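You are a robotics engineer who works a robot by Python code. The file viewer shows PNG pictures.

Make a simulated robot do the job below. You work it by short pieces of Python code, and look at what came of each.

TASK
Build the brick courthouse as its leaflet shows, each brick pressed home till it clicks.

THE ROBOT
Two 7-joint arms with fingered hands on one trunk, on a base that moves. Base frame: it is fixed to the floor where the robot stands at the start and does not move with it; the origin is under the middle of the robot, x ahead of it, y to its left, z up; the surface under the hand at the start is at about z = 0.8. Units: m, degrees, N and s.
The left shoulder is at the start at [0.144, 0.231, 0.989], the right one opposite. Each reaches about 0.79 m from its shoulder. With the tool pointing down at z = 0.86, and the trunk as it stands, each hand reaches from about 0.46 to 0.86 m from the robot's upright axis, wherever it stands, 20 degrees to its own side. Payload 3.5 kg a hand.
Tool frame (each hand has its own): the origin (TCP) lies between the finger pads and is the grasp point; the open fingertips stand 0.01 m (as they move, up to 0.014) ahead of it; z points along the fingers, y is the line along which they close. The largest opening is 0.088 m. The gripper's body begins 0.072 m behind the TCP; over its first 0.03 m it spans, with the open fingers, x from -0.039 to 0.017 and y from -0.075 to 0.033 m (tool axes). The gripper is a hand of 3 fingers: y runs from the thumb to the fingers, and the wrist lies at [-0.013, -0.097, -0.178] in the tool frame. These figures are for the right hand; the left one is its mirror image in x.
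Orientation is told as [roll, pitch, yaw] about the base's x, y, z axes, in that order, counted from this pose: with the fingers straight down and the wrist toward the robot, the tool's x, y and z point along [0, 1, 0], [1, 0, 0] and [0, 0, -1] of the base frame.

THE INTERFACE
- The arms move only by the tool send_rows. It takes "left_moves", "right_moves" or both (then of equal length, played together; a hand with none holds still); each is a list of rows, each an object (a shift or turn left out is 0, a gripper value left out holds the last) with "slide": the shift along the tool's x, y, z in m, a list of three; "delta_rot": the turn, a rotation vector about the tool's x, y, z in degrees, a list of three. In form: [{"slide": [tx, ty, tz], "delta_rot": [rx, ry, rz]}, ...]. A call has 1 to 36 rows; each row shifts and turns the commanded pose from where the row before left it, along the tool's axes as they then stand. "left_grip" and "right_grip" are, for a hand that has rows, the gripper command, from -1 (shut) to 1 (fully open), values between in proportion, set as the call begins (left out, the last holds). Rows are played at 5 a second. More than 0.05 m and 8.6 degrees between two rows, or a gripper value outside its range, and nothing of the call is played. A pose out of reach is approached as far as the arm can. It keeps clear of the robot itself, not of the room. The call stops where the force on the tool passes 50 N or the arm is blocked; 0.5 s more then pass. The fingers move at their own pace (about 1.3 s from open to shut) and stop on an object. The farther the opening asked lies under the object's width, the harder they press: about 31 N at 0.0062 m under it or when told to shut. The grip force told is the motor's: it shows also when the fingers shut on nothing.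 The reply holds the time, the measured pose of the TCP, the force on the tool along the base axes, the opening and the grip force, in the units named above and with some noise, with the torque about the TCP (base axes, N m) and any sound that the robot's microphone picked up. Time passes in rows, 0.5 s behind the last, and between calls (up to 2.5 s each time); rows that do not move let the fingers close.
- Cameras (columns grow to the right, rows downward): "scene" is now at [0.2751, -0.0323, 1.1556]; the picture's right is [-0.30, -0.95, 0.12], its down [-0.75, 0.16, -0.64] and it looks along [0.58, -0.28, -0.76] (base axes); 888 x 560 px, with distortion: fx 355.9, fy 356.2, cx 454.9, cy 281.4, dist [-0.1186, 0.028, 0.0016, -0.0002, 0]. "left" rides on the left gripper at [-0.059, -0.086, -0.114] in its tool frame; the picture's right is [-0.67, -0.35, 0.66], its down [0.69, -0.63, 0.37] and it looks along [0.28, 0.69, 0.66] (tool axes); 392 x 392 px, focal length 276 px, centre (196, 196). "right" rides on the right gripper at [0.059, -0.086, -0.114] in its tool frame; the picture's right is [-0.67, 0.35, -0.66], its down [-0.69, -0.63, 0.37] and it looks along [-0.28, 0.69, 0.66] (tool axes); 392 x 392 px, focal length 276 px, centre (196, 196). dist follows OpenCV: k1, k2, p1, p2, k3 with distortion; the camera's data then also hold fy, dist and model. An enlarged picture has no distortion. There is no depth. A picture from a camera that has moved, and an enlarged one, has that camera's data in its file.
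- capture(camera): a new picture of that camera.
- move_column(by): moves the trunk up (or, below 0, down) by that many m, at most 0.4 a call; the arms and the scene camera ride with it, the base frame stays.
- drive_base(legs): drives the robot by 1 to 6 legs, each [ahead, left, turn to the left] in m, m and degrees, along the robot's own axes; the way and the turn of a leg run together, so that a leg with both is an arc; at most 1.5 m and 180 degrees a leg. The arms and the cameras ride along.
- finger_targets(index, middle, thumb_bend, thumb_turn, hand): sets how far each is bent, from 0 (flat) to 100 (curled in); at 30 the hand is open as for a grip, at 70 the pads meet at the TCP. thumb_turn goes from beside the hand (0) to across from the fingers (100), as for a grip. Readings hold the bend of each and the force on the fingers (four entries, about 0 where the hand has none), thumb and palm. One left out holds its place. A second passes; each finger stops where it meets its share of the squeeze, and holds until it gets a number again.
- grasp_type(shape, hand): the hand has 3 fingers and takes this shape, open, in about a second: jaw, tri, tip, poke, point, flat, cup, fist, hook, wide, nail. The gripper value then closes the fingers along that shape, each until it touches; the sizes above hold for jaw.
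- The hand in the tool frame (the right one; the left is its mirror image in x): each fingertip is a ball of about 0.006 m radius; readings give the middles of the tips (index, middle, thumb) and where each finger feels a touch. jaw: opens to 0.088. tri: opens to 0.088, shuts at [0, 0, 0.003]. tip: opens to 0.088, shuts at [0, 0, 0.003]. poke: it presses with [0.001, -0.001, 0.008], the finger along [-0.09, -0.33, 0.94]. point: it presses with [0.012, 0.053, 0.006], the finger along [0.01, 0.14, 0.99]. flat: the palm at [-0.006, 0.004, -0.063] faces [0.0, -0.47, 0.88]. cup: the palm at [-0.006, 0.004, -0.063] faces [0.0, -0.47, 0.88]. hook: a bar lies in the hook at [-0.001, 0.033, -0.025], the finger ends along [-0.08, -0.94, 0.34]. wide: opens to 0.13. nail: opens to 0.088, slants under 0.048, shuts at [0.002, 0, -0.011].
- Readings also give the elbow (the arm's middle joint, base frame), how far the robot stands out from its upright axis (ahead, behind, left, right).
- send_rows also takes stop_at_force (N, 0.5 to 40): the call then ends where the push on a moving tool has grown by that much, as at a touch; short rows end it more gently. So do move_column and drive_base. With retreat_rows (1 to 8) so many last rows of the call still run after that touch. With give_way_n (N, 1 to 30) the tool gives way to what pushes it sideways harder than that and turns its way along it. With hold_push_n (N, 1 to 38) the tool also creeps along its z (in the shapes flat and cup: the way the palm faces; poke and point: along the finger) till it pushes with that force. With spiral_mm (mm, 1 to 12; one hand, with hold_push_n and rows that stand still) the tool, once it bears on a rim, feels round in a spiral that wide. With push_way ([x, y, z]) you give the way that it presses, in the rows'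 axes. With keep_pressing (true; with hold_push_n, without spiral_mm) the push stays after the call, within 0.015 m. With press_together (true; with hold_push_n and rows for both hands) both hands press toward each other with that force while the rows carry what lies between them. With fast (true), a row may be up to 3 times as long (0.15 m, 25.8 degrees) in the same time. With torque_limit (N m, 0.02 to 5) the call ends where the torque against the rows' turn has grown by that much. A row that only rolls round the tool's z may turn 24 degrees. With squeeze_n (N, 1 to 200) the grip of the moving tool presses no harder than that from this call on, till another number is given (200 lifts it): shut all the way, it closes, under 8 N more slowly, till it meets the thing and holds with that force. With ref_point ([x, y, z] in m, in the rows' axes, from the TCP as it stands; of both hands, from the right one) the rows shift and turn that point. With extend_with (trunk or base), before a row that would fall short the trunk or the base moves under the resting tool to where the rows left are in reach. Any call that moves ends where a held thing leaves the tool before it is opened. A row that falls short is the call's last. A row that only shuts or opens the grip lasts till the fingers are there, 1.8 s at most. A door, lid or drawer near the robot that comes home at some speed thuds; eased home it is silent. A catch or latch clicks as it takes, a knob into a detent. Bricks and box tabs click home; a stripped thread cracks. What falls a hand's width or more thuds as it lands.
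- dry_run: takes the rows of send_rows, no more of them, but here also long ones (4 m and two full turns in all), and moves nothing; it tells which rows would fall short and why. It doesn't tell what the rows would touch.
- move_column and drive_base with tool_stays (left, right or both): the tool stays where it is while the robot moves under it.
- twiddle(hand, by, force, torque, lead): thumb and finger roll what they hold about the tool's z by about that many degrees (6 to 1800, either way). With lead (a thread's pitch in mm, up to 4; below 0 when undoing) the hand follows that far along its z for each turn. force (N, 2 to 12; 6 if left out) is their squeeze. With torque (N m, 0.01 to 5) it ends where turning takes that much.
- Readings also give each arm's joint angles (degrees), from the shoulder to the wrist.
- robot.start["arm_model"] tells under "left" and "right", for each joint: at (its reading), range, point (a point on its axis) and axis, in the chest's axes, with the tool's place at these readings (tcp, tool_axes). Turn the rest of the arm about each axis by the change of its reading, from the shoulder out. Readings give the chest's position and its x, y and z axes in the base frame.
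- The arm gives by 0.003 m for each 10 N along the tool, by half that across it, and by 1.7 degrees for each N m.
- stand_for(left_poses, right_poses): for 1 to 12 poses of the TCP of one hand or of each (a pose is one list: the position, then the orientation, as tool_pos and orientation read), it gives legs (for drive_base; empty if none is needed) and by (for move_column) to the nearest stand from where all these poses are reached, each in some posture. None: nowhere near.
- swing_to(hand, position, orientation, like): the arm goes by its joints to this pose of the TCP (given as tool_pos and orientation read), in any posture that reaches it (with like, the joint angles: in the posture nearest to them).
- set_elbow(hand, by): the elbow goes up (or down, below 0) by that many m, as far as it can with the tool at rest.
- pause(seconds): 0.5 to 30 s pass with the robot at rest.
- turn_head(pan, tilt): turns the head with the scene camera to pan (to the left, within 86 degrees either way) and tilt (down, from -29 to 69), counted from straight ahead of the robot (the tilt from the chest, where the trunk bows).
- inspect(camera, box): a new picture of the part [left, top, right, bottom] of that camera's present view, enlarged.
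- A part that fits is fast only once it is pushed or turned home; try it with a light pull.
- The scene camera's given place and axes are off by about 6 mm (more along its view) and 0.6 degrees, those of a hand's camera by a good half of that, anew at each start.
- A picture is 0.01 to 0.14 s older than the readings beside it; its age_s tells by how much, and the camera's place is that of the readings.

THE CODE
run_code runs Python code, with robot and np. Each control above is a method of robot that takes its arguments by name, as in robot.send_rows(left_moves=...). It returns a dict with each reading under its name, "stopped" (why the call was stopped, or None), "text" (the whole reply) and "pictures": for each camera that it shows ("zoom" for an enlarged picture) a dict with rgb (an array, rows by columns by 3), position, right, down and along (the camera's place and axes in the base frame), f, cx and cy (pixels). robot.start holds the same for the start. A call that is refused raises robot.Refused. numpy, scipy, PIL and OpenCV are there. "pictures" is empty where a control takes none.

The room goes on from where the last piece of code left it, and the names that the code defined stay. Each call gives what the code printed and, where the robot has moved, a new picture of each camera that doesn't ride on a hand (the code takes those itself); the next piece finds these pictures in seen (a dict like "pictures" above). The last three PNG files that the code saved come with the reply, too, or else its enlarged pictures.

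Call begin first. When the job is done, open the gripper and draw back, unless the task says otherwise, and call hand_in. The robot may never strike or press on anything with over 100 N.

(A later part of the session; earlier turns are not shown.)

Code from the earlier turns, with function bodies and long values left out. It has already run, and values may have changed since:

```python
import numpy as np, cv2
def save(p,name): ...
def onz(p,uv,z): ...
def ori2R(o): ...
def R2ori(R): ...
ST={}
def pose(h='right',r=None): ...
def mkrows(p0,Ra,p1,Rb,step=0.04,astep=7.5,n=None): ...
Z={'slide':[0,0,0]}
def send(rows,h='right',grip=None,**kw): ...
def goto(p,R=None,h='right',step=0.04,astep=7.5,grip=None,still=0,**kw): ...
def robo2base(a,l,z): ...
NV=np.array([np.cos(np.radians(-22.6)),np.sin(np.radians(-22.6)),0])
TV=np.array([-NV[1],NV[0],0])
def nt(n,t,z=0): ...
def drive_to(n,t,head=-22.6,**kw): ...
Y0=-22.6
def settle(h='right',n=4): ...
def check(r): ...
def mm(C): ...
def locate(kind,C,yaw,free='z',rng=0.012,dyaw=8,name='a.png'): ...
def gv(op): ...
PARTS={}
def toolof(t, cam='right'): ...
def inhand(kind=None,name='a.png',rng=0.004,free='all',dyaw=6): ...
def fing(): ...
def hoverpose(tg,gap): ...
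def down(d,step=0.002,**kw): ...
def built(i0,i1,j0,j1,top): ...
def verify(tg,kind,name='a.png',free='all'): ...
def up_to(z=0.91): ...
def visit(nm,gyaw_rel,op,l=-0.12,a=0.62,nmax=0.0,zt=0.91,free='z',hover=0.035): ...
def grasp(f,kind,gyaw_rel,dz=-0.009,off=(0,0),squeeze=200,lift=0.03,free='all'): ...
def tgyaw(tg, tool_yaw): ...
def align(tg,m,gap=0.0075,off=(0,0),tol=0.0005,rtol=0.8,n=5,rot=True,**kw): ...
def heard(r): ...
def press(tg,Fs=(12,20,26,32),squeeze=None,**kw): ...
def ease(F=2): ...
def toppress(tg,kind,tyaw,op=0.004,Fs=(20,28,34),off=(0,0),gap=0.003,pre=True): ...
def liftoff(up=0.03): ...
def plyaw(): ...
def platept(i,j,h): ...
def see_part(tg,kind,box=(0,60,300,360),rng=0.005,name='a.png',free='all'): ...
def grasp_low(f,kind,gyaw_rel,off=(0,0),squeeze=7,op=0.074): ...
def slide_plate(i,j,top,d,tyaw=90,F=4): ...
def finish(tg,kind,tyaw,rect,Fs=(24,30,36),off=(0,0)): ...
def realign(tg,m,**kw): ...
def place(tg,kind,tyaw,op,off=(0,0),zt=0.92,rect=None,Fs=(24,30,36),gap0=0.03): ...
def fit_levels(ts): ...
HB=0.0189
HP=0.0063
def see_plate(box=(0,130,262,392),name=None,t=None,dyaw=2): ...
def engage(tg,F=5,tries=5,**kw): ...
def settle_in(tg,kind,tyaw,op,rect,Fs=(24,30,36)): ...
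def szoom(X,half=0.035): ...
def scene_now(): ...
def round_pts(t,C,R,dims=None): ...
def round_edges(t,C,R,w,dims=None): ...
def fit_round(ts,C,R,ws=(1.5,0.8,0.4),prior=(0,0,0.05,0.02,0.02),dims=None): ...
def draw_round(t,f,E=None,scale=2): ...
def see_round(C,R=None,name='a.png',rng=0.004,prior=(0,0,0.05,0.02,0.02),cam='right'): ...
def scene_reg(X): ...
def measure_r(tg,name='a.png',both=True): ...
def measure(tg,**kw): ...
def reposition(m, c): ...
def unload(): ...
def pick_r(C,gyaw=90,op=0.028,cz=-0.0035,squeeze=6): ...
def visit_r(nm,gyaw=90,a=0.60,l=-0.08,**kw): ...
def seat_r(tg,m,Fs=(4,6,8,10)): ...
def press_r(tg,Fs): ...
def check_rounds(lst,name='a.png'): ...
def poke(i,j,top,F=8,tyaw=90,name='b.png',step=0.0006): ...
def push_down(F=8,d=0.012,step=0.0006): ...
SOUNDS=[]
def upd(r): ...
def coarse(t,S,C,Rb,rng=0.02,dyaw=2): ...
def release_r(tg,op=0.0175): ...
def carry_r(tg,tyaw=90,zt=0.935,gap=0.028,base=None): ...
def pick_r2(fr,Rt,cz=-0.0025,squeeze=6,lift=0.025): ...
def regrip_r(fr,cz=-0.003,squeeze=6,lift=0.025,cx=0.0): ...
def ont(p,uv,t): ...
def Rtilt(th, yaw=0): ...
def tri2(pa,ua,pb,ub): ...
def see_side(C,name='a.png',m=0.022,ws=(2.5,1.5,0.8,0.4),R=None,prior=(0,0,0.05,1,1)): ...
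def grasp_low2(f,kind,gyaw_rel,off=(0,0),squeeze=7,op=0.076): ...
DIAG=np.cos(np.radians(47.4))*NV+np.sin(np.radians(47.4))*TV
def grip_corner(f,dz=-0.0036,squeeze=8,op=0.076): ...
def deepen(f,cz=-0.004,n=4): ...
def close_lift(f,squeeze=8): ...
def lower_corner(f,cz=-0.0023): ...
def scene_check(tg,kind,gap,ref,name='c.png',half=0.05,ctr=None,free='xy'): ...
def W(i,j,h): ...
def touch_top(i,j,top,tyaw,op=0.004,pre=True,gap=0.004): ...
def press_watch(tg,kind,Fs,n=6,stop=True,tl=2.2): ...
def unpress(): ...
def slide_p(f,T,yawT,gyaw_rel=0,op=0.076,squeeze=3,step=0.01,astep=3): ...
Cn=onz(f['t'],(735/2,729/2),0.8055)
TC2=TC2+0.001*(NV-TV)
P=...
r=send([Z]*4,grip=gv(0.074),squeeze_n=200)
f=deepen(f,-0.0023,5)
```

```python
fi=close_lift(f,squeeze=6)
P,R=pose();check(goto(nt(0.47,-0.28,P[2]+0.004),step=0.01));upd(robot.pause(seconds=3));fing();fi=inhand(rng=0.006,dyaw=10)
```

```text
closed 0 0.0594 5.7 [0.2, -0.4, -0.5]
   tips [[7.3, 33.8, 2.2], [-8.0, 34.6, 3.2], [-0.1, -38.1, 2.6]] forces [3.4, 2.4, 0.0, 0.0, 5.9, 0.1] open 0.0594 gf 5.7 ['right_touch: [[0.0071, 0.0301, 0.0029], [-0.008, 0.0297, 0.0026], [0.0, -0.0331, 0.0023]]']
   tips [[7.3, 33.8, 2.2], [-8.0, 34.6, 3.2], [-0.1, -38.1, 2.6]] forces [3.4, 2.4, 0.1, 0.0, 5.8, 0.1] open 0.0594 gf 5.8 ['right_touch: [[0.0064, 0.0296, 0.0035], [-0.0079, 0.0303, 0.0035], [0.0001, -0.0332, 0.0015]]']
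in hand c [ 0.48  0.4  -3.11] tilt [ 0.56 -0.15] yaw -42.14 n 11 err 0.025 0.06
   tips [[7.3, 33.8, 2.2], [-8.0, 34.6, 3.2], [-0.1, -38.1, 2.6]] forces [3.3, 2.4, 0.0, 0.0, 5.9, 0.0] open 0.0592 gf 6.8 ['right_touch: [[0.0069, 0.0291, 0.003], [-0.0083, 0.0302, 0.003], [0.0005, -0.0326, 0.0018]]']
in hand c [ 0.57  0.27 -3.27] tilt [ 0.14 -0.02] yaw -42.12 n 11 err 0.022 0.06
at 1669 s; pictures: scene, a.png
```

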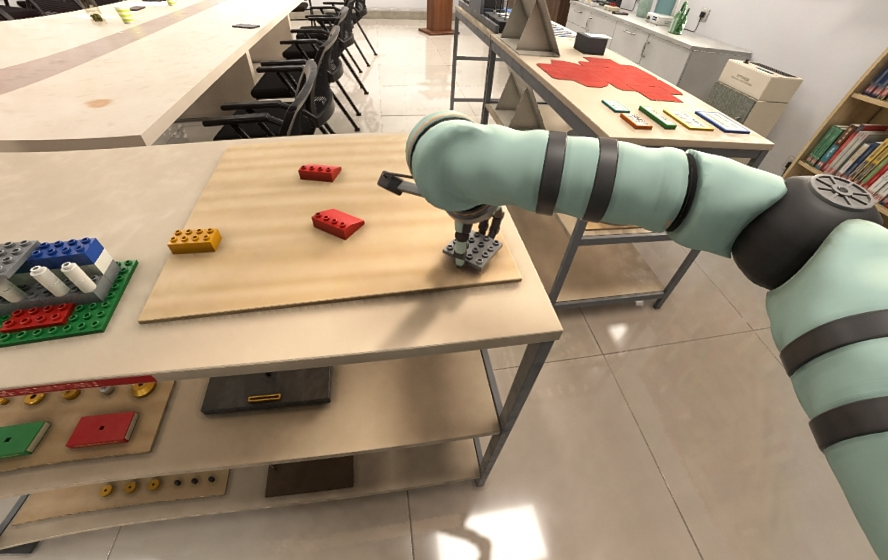

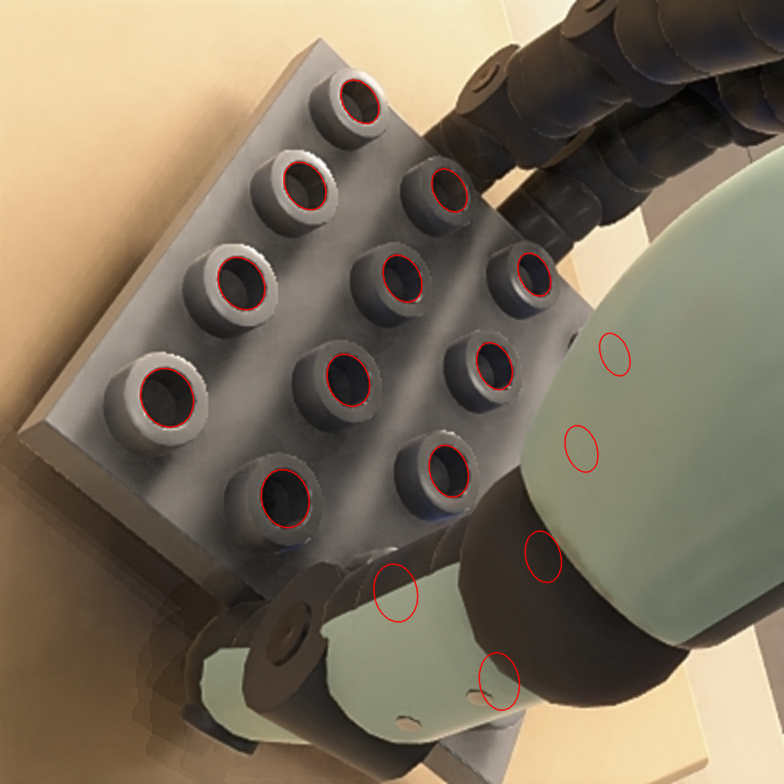

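```python
tg=dict(i=6.5,j=4.5,top=3*HB+HP,H=HP,yaw=0,sym=(0,90,180,270))
P,R=pose();check(goto([P[0],P[1],0.87],step=0.012));check(goto(robo2base(0.66,-0.12,0.93),ori2R([0,0,Y0]),step=0.02,astep=4))
drive_to(-0.165,0.345);fing();fi=inhand(rng=0.004,dyaw=6)
tgyaw(tg,plyaw()-Y0);P1,R1=hoverpose(tg,0.028);print(tg,mm(P1),R2ori(R1))
check(goto([P1[0],P1[1],0.93],R1,step=0.02));check(goto(P1,R1,step=0.008));settle();print(ST['right_joint angles'])
m=measure(tg)
m=align(tg,m,0.016,off=(0,-0.001),tol=0.001,n=2);m=align(tg,m,0.009,off=(0,-0.0006),tol=0.0005,n=3)
zs=szoom(platept(5.5,4.5,3*HB),0.05);save(zs,'c.png')
```

```text
base n,t [-0.1666  0.3529] -23.5 None
   tips [[7.3, 33.8, 2.2], [-7.1, 34.6, 2.6], [0.1, -38.2, 2.0]] forces [3.5, 2.3, 0.0, 0.0, 5.8, 0.0] open 0.0585 gf 5.6 ['right_touch: [[0.007, 0.0305, 0.0025], [-0.007, 0.0301, 0.0025], [-0.0009, -0.0333, 0.0029]]']
in hand c [ 0.43  0.32 -3.27] tilt [ 0.21 -1.4 ] yaw 0.18 n 11 err 0.011 0.04
{'i': 6.5, 'j': 4.5, 'top': 0.063, 'H': 0.0063, 'yaw': 0, 'sym': (0, 90, 180, 270)} [467.9 255.4 896.6] [ -1.2837  -0.5648 -17.3433]
[106.6, 54.5, -59.2, 101.5, 96.5, -105.2, 95.4]
err n,t,z [-0.6   0.24 27.58] rot [-0.52 -0.55  0.88] | hand c [ 0.1  0.4 -3. ] | studs 26/11 fit 0.054/0.013 plate [447.9 286.1 810.8] 5.43 F [-0.1, 0.1, -0.9]
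err n,t,z [ 0.88 -0.81 16.25] rot [-0.6  -0.45  0.01] | hand c [ 0.1  0.4 -3. ] | studs 23/11 fit 0.045/0.012 plate [449.3 285.9 808.8] 5.38 F [0.2, -0.3, -0.4]
err n,t,z [ 0.38 -0.66  9.25] rot [0.14 0.55 0.02] | hand c [ 0.1  0.3 -3. ] | studs 27/11 fit 0.047/0.011 plate [447.4 285.5 810. ] 5.33 F [-0.2, -0.5, 0.7]
at 1683 s; pictures: scene, a.png, c.png
```

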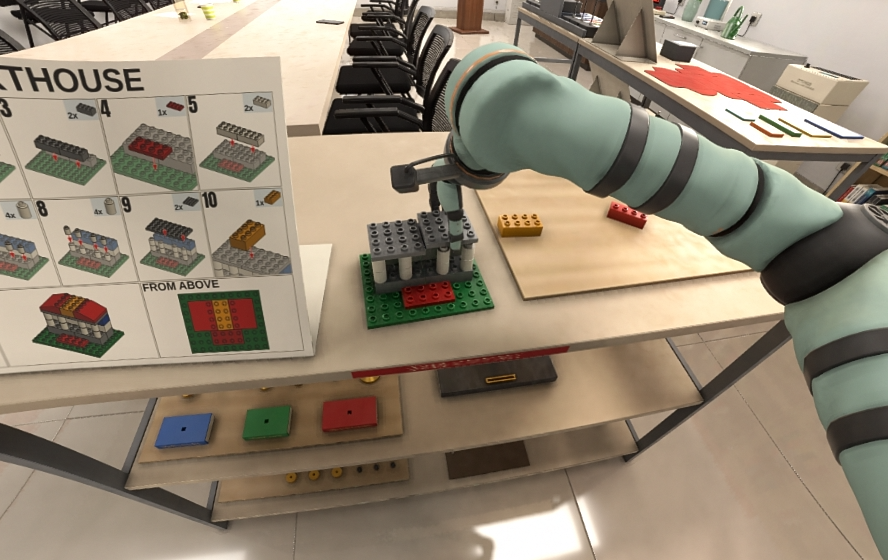

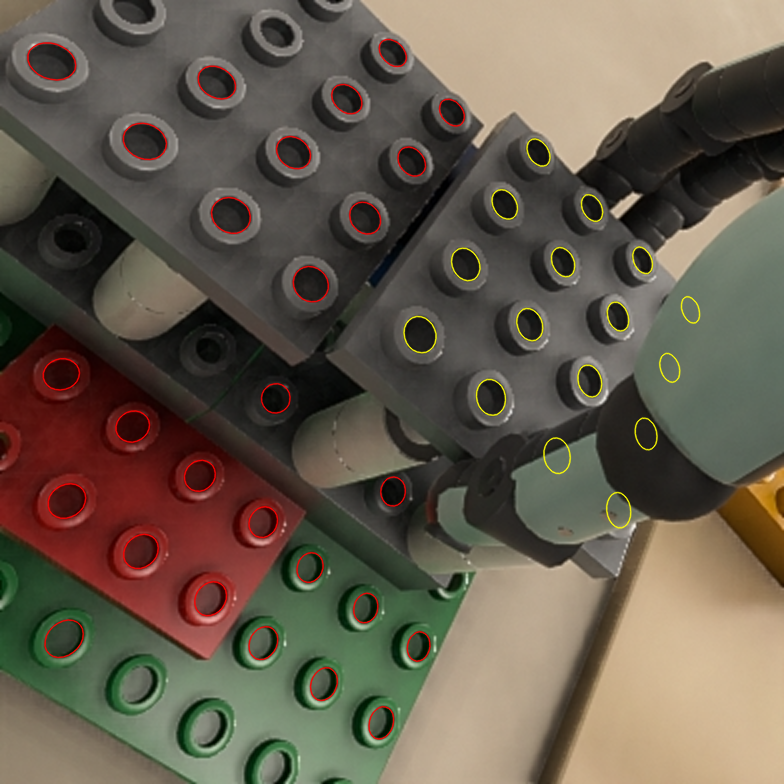

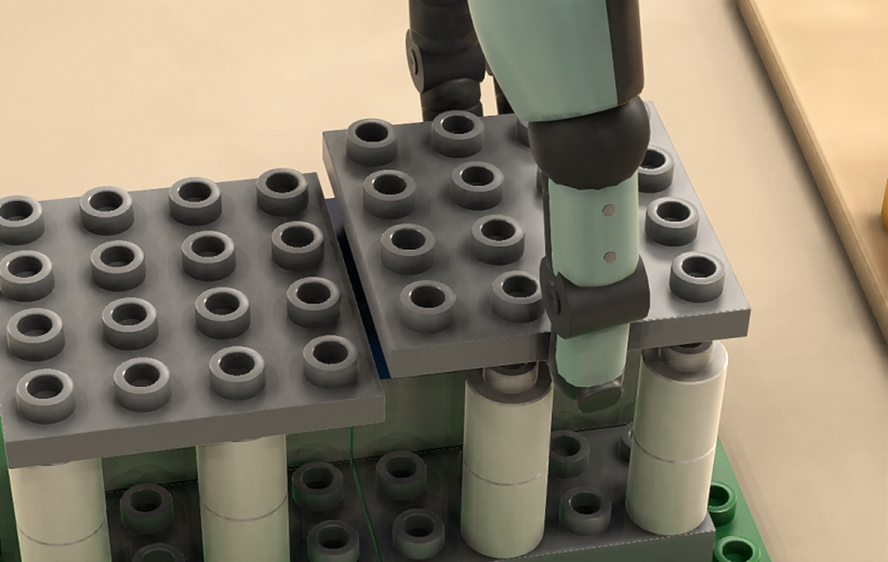

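```python
m=align(tg,m,0.0058,off=(0,-0.0007),tol=0.0005,rot=False,n=2)
m=align(tg,m,0.0056,off=(0,-0.0001),tol=0.00035,rot=False,n=5)
r=down(0.005,0.001,stop_at_force=1.5);print('touch',r['stopped'] is not None,r['right_ft_force'],heard(r));settle();m=measure(tg);fing()
```

```text
err n,t,z [-0.41 -0.57  6.18] rot [0.14 0.54 0.03] | hand c [ 0.1  0.3 -3. ] | studs 24/11 fit 0.059/0.007 plate [448.1 285.5 808.6] 5.28 F [-0.6, 0.4, -0.2]
err n,t,z [-0.23  0.28  5.56] rot [0.15 0.5  0.02] | hand c [ 0.1  0.3 -3. ] | studs 25/11 fit 0.051/0.012 plate [449.2 285.6 810.8] 5.38 F [0.0, 0.8, -0.4]
err n,t,z [-0.21  0.27  5.56] rot [0.14 0.49 0.02] | hand c [ 0.1  0.4 -3. ] | studs 25/11 fit 0.057/0.013 plate [449.2 285.6 810.8] 5.37 F [0.7, -0.6, 0.2]
err n,t,z [-0.5  -0.86  4.9 ] rot [0.02 0.53 0.02] | hand c [ 0.1  0.3 -3. ] | studs 25/11 fit 0.052/0.009 plate [448.9 286.6 809.7] 5.35 F [-0.1, -0.2, 1.1]
err n,t,z [ 0.69 -0.25  6.34] rot [0.11 0.53 0.01] | hand c [ 0.1  0.3 -3. ] | studs 26/11 fit 0.054/0.008 plate [447.9 285.3 810. ] 5.36 F [-0.3, 0.9, 0.4]
err n,t,z [-0.08  0.46  5.75] rot [ 0.33  0.5  -0.07] | hand c [-0.   0.3 -3. ] | studs 26/11 fit 0.058/0.008 plate [448.4 285.1 809.9] 5.39 F [-0.2, -0.8, -0.9]
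touch True [1.1, -0.2, -0.4] None
err n,t,z [0.14 0.02 4.03] rot [-0.38  0.33 -0.09] | hand c [ 0.3  0.3 -3.1] | studs 25/11 fit 0.066/0.009 plate [448.  287.1 810.5] 5.42 F [-0.1, 0.6, -0.1]
   tips [[7.3, 33.8, 2.2], [-7.3, 35.4, 3.2], [0.0, -37.7, 3.3]] forces [3.3, 2.6, 0.1, 0.0, 5.7, 0.0] open 0.0604 gf 6.3 ['right_touch: [[0.0063, 0.031, 0.0025], [-0.0069, 0.0297, 0.0033], [-0.0004, -0.0329, 0.0017]]']
at 1690 s; pictures: scene, a.png
```

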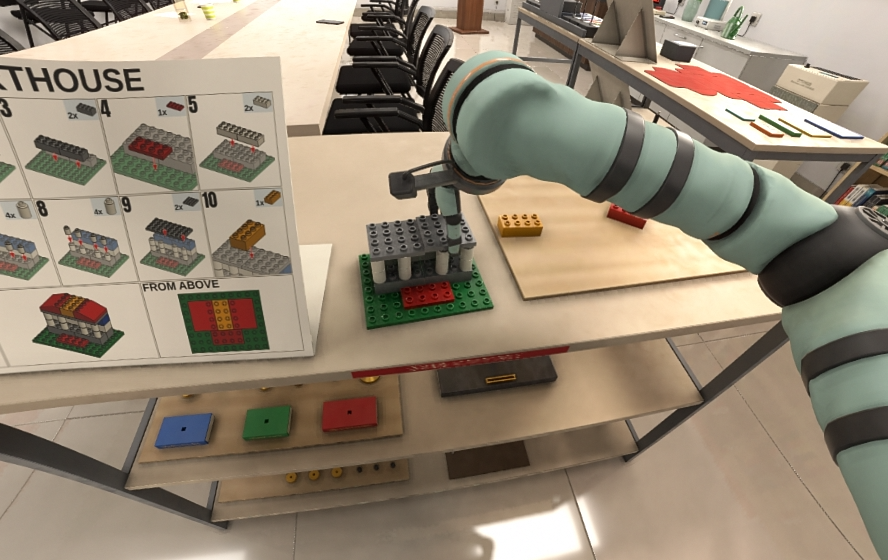

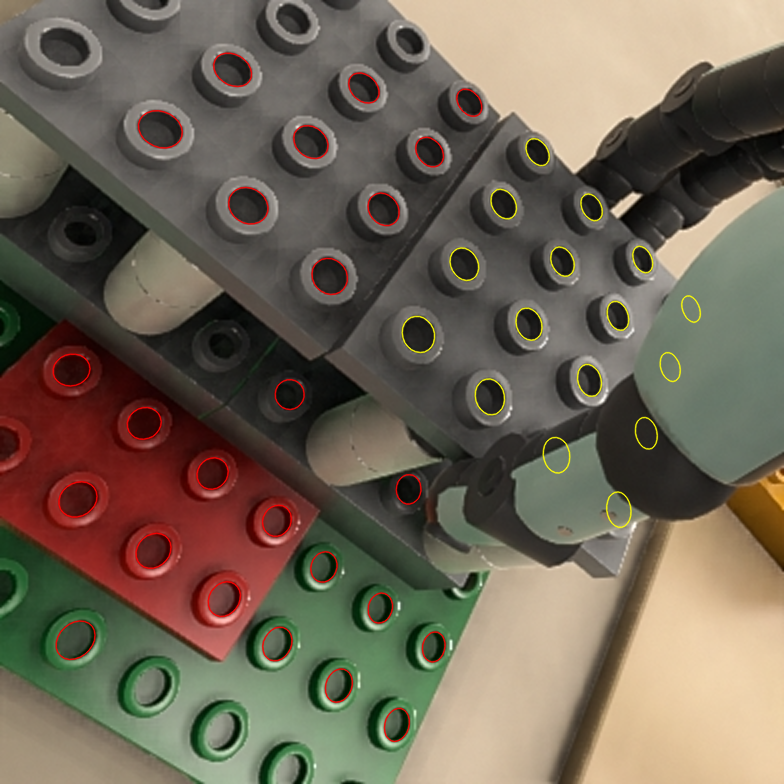

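```python
r=send([Z]*5,hold_push_n=3);print(r['right_mean force'],heard(r));m=measure(tg)
assert np.abs(m['e'][:2]).max()<0.00045 and m['e'][2]<0.0042
ease(1);r=send([Z]*3,grip=-1,squeeze_n=1);r=send([Z]*2,grip=gv(0.066));r=send([Z]*3,grip=gv(0.078));upd(robot.pause(seconds=0.5));fing();print(ST['right_ft_force'])
P,R=pose();r=send(mkrows(P,R,P+[0,0,0.014],R,0.003),stop_at_force=3);print(r['stopped']);r=goto(P+[0,0,0.025]);print(r['stopped']);settle()
v=see_part(dict(tg,top=tg['top']+0.004),'p',box=(0,130,262,392))
```

```text
[0.39, 0.03, 2.55] None
err n,t,z [ 0.17 -0.01  3.96] rot [-0.39  0.28 -0.06] | hand c [ 0.3  0.4 -3.9] | studs 25/11 fit 0.060/0.010 plate [448.5 286.9 810.4] 5.46 F [0.5, 0.7, 3.2]
eased [-0.1, -0.9, 1.2] None
   tips [[8.3, 45.0, 3.6], [-8.3, 44.3, 3.2], [-0.2, -45.7, 1.8]] forces [0.0, 0.0, 0.1, 0.1, 0.0, 0.1] open 0.0759 gf 0.1 []
[0.3, 0.4, -0.5]
None
None
part err [ 0.26  0.03 -0.21] rot [-0.37  0.17 -0.05] studs 26/13 fit 0.047/0.015 plate [447.4 288.1 810.2] 5.41 tcp rel [-0.1  0.2 19.9] F [0.2, 0.3, -0.1]
at 1700 s; pictures: scene, a.png
```

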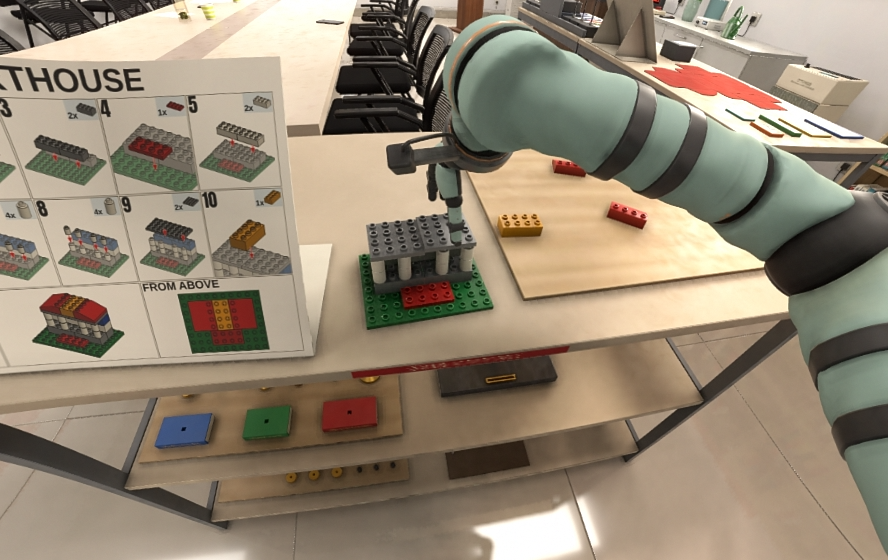

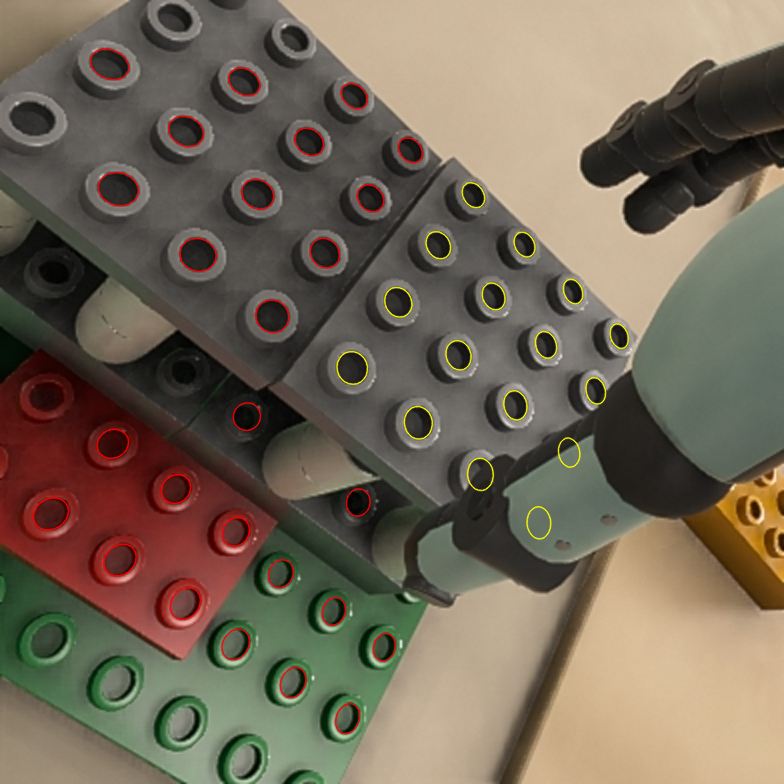

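```python
touch_top(6.6,4.55,tg['top'],0,gap=0.0038)
hs=press_watch(tg,'p',(8,12,16,20,24,28,32),tl=1.8)
```

```text
touch at 11.1 [0.8, -1.0, 2.6] True
   tips [[6.9, 8.1, 2.3], [-6.5, 7.0, 2.7], [0.5, -9.3, 2.0]] forces [1.2, 0.3, 0.0, 0.0, 0.5, 0.0] open 0.0043 gf 0.0 ['right_touch: [[0.0067, 0.0087, 0.0106], -, [-0.002, -0.0108, 0.0103]]']
press 8 [1.07, -0.52, 6.73] [0.01, -0.06, 0.0] None HEARD None [5.5, 0.7, 0.1, 0.0, 2.2, 0.1]
part err [0.07 0.18 1.62] rot [-0.64 -0.32 -0.07] studs 27/9 fit 0.046/0.014 plate [447.5 287.5 809.4] 5.33 tcp rel [-0.6 -0.9 14.1] F [0.2, -0.3, 8.1]
   gap 3.62
press 12 [1.26, 0.53, 11.13] [0.05, 0.06, 0.0] None HEARD None [2.8, 1.2, 0.0, 0.1, 6.9, 0.1]
part err [0.   0.15 1.39] rot [-0.45 -0.51 -0.12] studs 28/10 fit 0.064/0.020 plate [447.8 285.4 811. ] 5.35 tcp rel [-1.1 -0.5 13.5] F [-0.2, 1.0, 11.4]
   gap 3.39
press 16 [-0.34, 0.3, 15.15] [0.01, -0.03, -0.05] None HEARD None [7.9, 2.4, 0.1, 0.1, 5.7, 0.0]
part err [0.01 0.18 1.27] rot [-0.44 -0.59 -0.08] studs 27/10 fit 0.056/0.024 plate [448.6 286.4 809.6] 5.38 tcp rel [-0.7 -0.9 13.4] F [-1.3, 0.4, 16.6]
   gap 3.27
press 20 [-0.22, -0.41, 18.88] [-0.06, -0.15, -0.02] None HEARD None [12.8, 5.9, 0.1, 0.1, 0.6, 0.0]
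part err [-0.18  0.32  0.49] rot [-1.33 -1.43 -0.06] studs 27/10 fit 0.056/0.023 plate [447.7 287.4 809. ] 5.32 tcp rel [-0.9 -0.9 13.1] F [-0.2, -0.5, 19.0]
   gap 2.49
press 24 [-0.21, -0.33, 22.57] [-0.02, -0.15, -0.03] None HEARD None [15.2, 6.4, 0.0, 0.0, 2.2, 0.0]
part err [-0.26  0.24 -0.27] rot [-1.12 -2.5  -0.06] studs 27/9 fit 0.048/0.015 plate [449.6 287.7 810. ] 5.46 tcp rel [-0.6 -0.5 11.7] F [-1.1, -0.6, 24.3]
   gap 1.73
tilted
at 1713 s; pictures: scene, a.png
```

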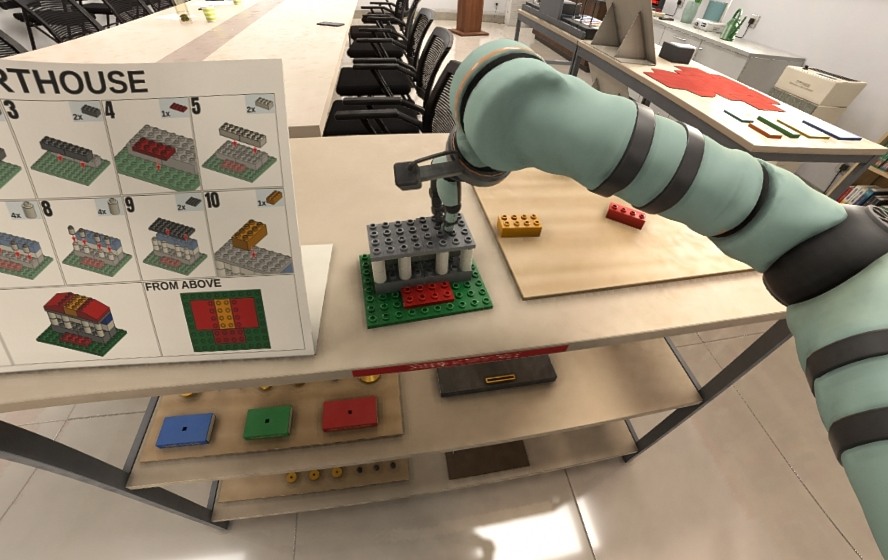

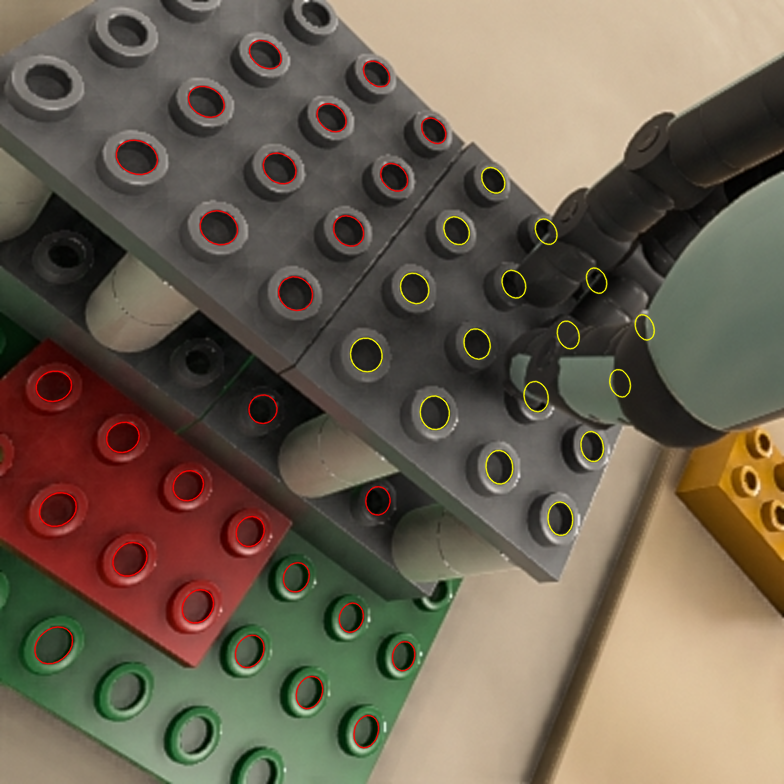

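```python
hs=press_watch(tg,'p',(28,32,36),tl=3.2)
```

```text
*** SOUND 1714.7 click
press 28 [-0.33, -0.7, 27.22] [-0.01, -0.12, 0.03] None HEARD click [14.9, 6.9, 0.0, 0.1, 6.7, 0.0]
part err [ 0.16  0.11 -1.67] rot [-0.44 -0.12 -0.1 ] studs 26/9 fit 0.057/0.022 plate [447.6 286.7 809.1] 5.50 tcp rel [-1.1 -1.1 10.7] F [-0.2, -0.5, 28.4]
   gap 0.33
at 1715 s; pictures: scene, a.png
```

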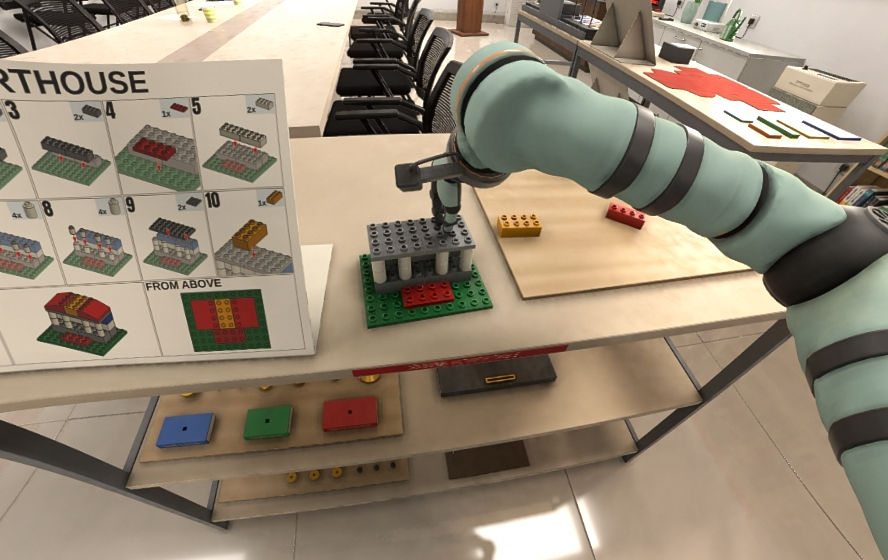

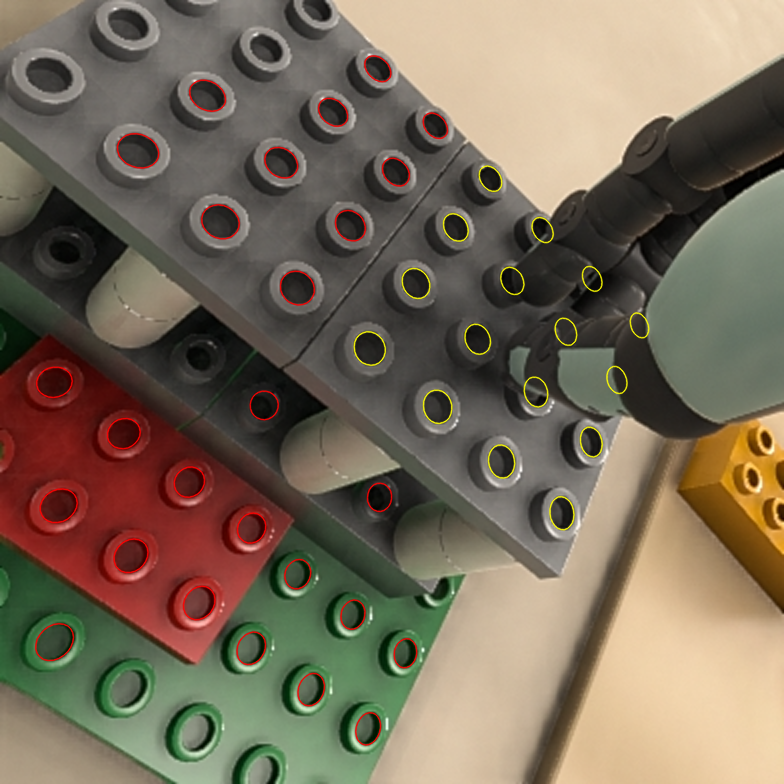

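```python
hs=press_watch(tg,'p',(34,),stop=False)
unpress();v=verify(tg,'p');built(5,8,3,6,tg['top'])
up_to(0.95);check(goto(robo2base(0.62,-0.22,0.95),ori2R([0,0,Y0+20])));settle()
zs=szoom(platept(4.5,3.5,2*HB),0.055);save(zs,'c.png');print(SOUNDS[-3:])
```

```text
press 34 [0.31, -0.43, 32.18] [0.12, -0.18, -0.03] None HEARD None [35.3, 0.0, 0.0, 0.0, 0.1, 0.1]
part err [ 0.18  0.08 -1.74] rot [-0.42 -0.1  -0.06] studs 27/10 fit 0.049/0.017 plate [448.  288.1 810.1] 5.46 tcp rel [1.3 0.5 7.9] F [6.4, 1.4, 29.1]
   gap 0.26
eased [-0.4, 0.0, 1.9]
seat err [0.23 0.02 0.16] rot [-0.32 -0.12 -0.07] studs 25/13 fit 0.037/0.011 plate [448.  288.  809.9] 5.41
[(1298.0, 'click'), (1514.4, 'click'), (1714.7, 'click')]
at 1726 s; pictures: scene, a.png, c.png
```

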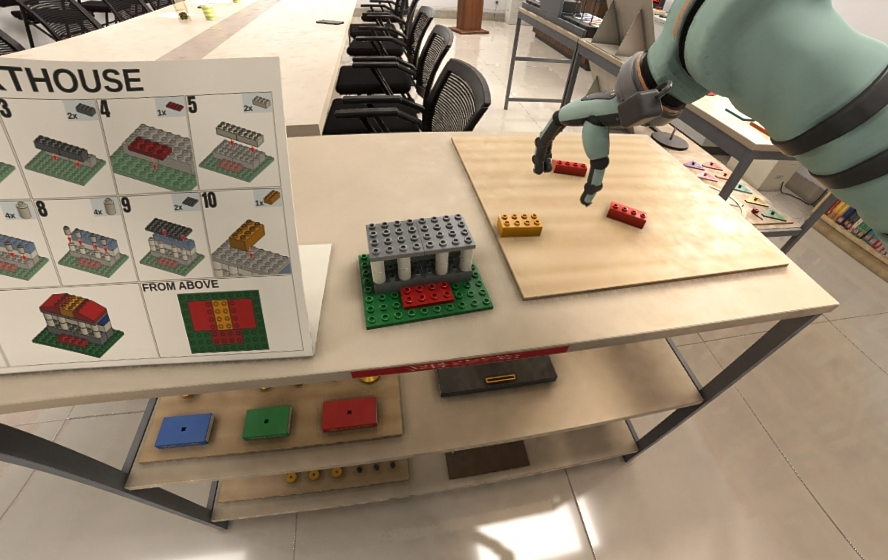

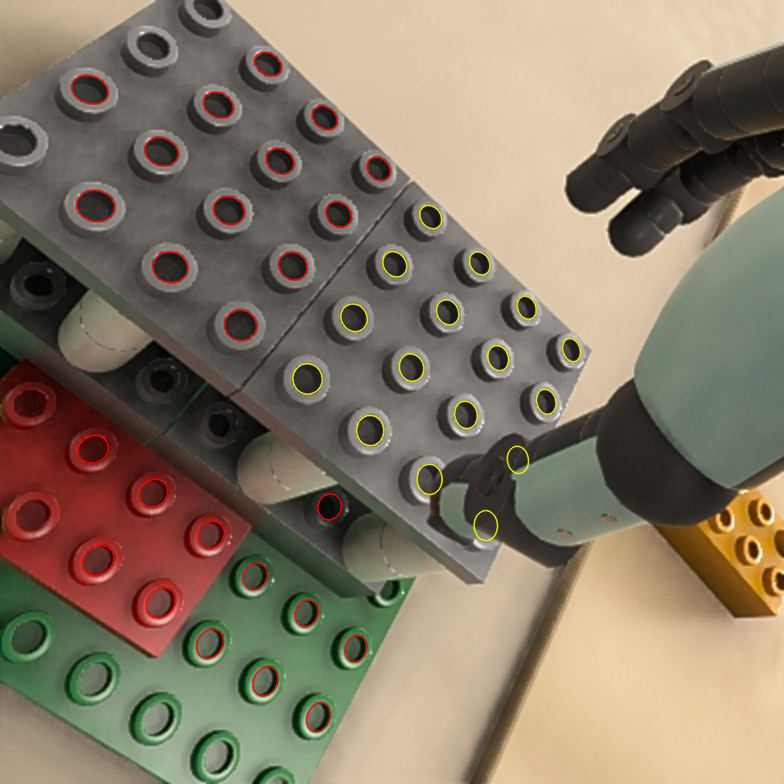

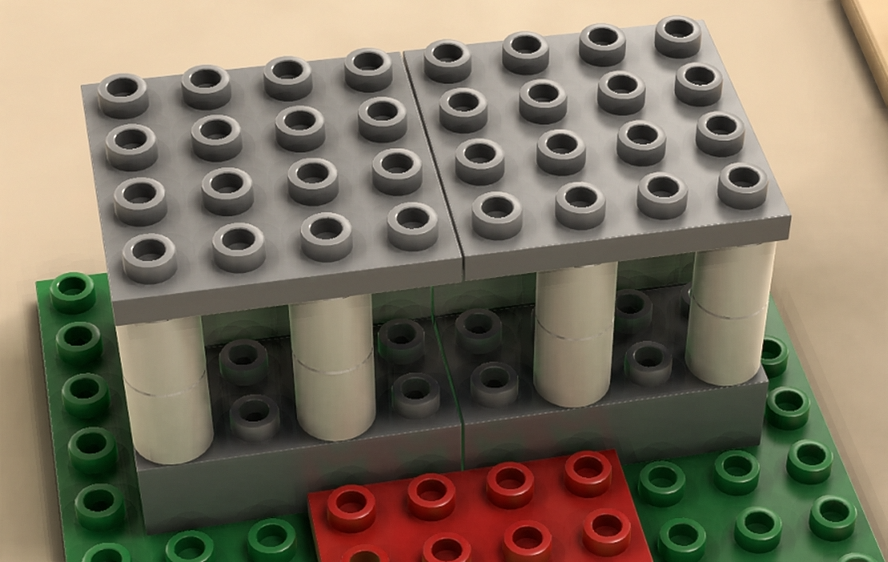

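```python
print(PARTS['Y'],PARTS['S1'],PARTS['S2'])
upd(robot.grasp_type(shape='tri',hand='right'))
f=visit('Y',0,0.078,l=-0.08,a=0.62,nmax=0.0,zt=0.95,hover=0.03)
```

```text
{'kind': 'b', 'C': array([ 0.5401, -0.0875,  0.826 ]), 'yaw': 67.4} {'kind': 's', 'C': array([ 0.4762, -0.2767,  0.826 ]), 'yaw': 31.4} {'kind': 's', 'C': array([ 0.6383, -0.3012,  0.826 ]), 'yaw': 53.4}
base n,t [-0.0839  0.207 ] -23.7 None
[92.3, 44.3, -39.0, 78.9, 130.0, -103.4, -7.0]
part [535.7 127.2 828.3] yaw 88.39 n 7 err 0.017 0.05 score 5.46
at 1734 s; pictures: scene, a.png
```

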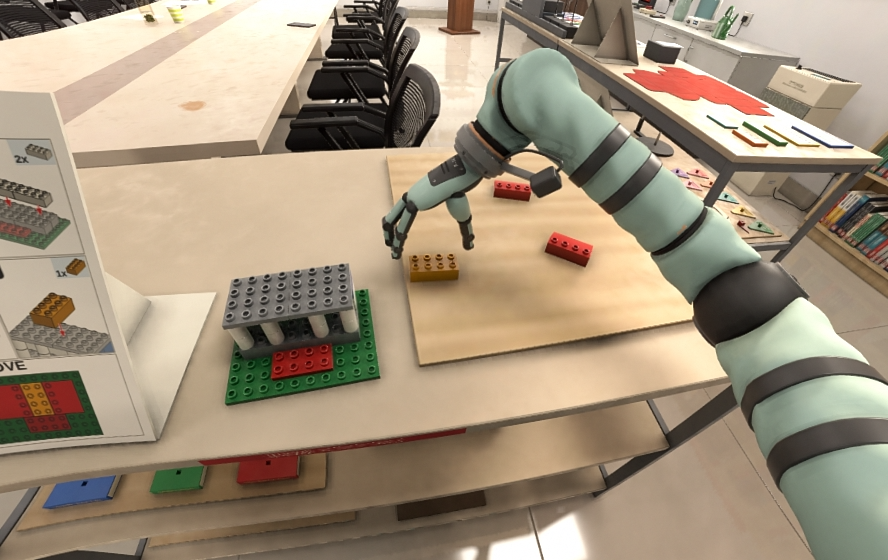

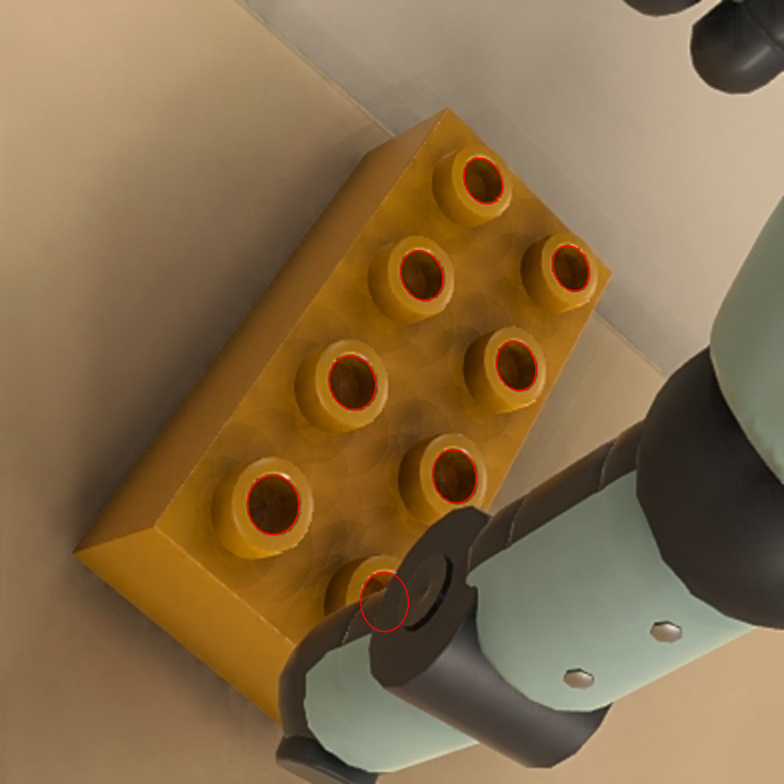

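```python
fi=grasp(f,'b',0,dz=-0.0075,off=(-0.0015,0),squeeze=12)
```

```text
part [534.9 127.6 828. ] yaw 88.46 n 7 err 0.038 0.08 score 5.74
at [535.8 124.9 820.1] want [534.8 126.1 820.5]
closed 0 0.0578 12.2 [0.9, -0.4, -0.4]
   tips [[7.2, 36.0, 2.3], [-8.3, 36.0, 2.8], [-0.2, -34.9, 2.3]] forces [5.4, 6.4, 0.0, 0.0, 11.8, 0.0] open 0.0578 gf 11.9 ['right_touch: [[0.0075, 0.032, 0.0025], [-0.0081, 0.0326, 0.0033], [0.0006, -0.0307, 0.0023]]']
in hand c [-0.76  2.97 -9.46] tilt [ 1.18 -0.27] yaw 88.13 n 7 err 0.029 0.07
at 1741 s; pictures: scene, a.png
```

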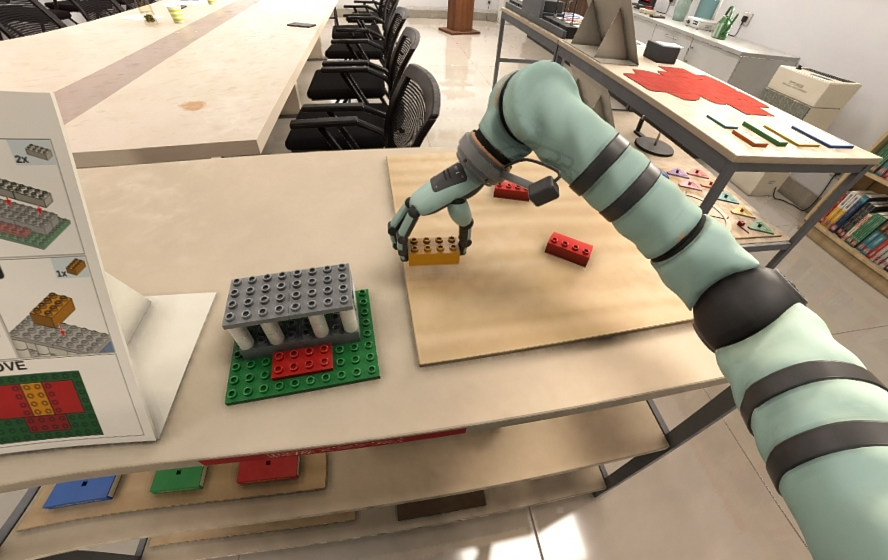

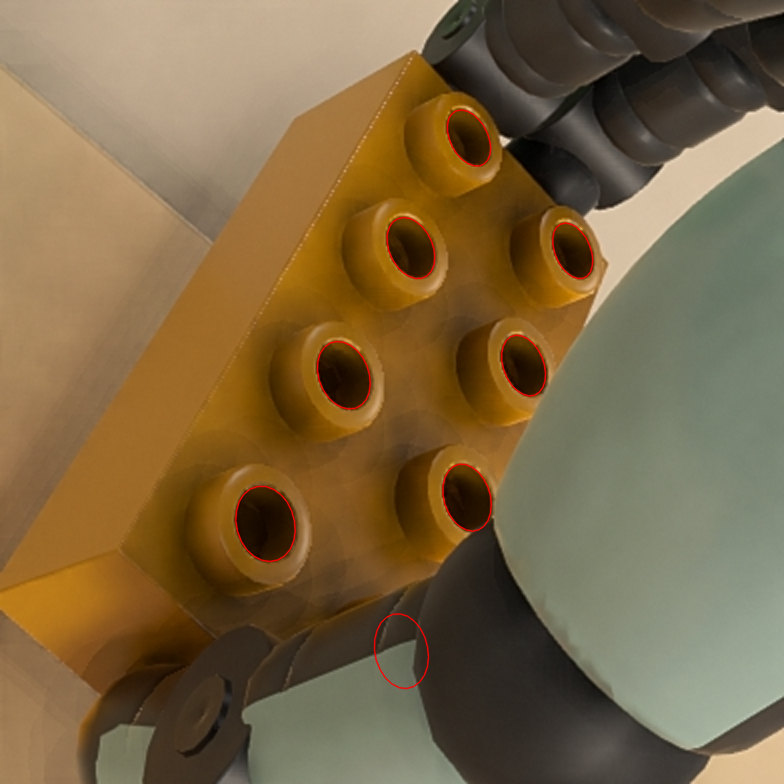

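```python
tg=dict(i=4.5,j=4.5,top=4*HB+HP,H=HB,yaw=0)
up_to(0.95);check(goto(robo2base(0.62,-0.10,0.95),ori2R([0,0,Y0+5]),step=0.02,astep=6))
drive_to(-0.165,0.375)
tgyaw(tg,plyaw()-Y0);P1,R1=hoverpose(tg,0.028);print(tg,mm(P1),R2ori(R1))
check(goto([P1[0],P1[1],0.95],R1,step=0.02));check(goto(P1,R1,step=0.008));settle();print(ST['right_joint angles'])
m=measure(tg)
m=align(tg,m,0.014,tol=0.001,n=2);m=align(tg,m,0.008,tol=0.0005,n=3)
zs=szoom(platept(4.5,4.5,3.5*HB),0.05);save(zs,'c.png')
```

```text
base n,t [-0.1656  0.3796] -24.0 None
{'i': 4.5, 'j': 4.5, 'top': 0.0819, 'H': 0.0189, 'yaw': 0} [460.9 289.7 910.3] [ -1.4257  -0.2565 -16.9917]
[112.6, 54.9, -64.3, 100.4, 99.7, -103.4, 96.0]
err n,t,z [-0.42  1.59 29.49] rot [-2.02 -0.04  1.18] | hand c [-0.5  2.8 -9.3] | studs 33/7 fit 0.048/0.011 plate [447.8 287.7 809.2] 5.30 F [0.5, 0.8, 0.2]
err n,t,z [ 0.03  0.24 14.61] rot [ 0.46 -0.17 -0.23] | hand c [-0.4  2.8 -9.2] | studs 34/7 fit 0.052/0.012 plate [447.8 288.5 808.7] 5.36 F [-0.2, 0.5, 0.1]
err n,t,z [-0.43  0.1   6.68] rot [ 0.21 -0.   -1.57] | hand c [-0.2  2.7 -9.2] | studs 35/7 fit 0.064/0.009 plate [448.1 285.8 809.1] 5.33 F [1.2, 0.2, -0.3]
err n,t,z [0.07 0.38 7.91] rot [-0.06 -0.38  0.48] | hand c [-0.3  2.9 -9.1] | studs 36/7 fit 0.078/0.018 plate [448.1 286.8 808.2] 5.41 F [0.2, -0.6, 0.8]
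at 1754 s; pictures: scene, a.png, c.png
```

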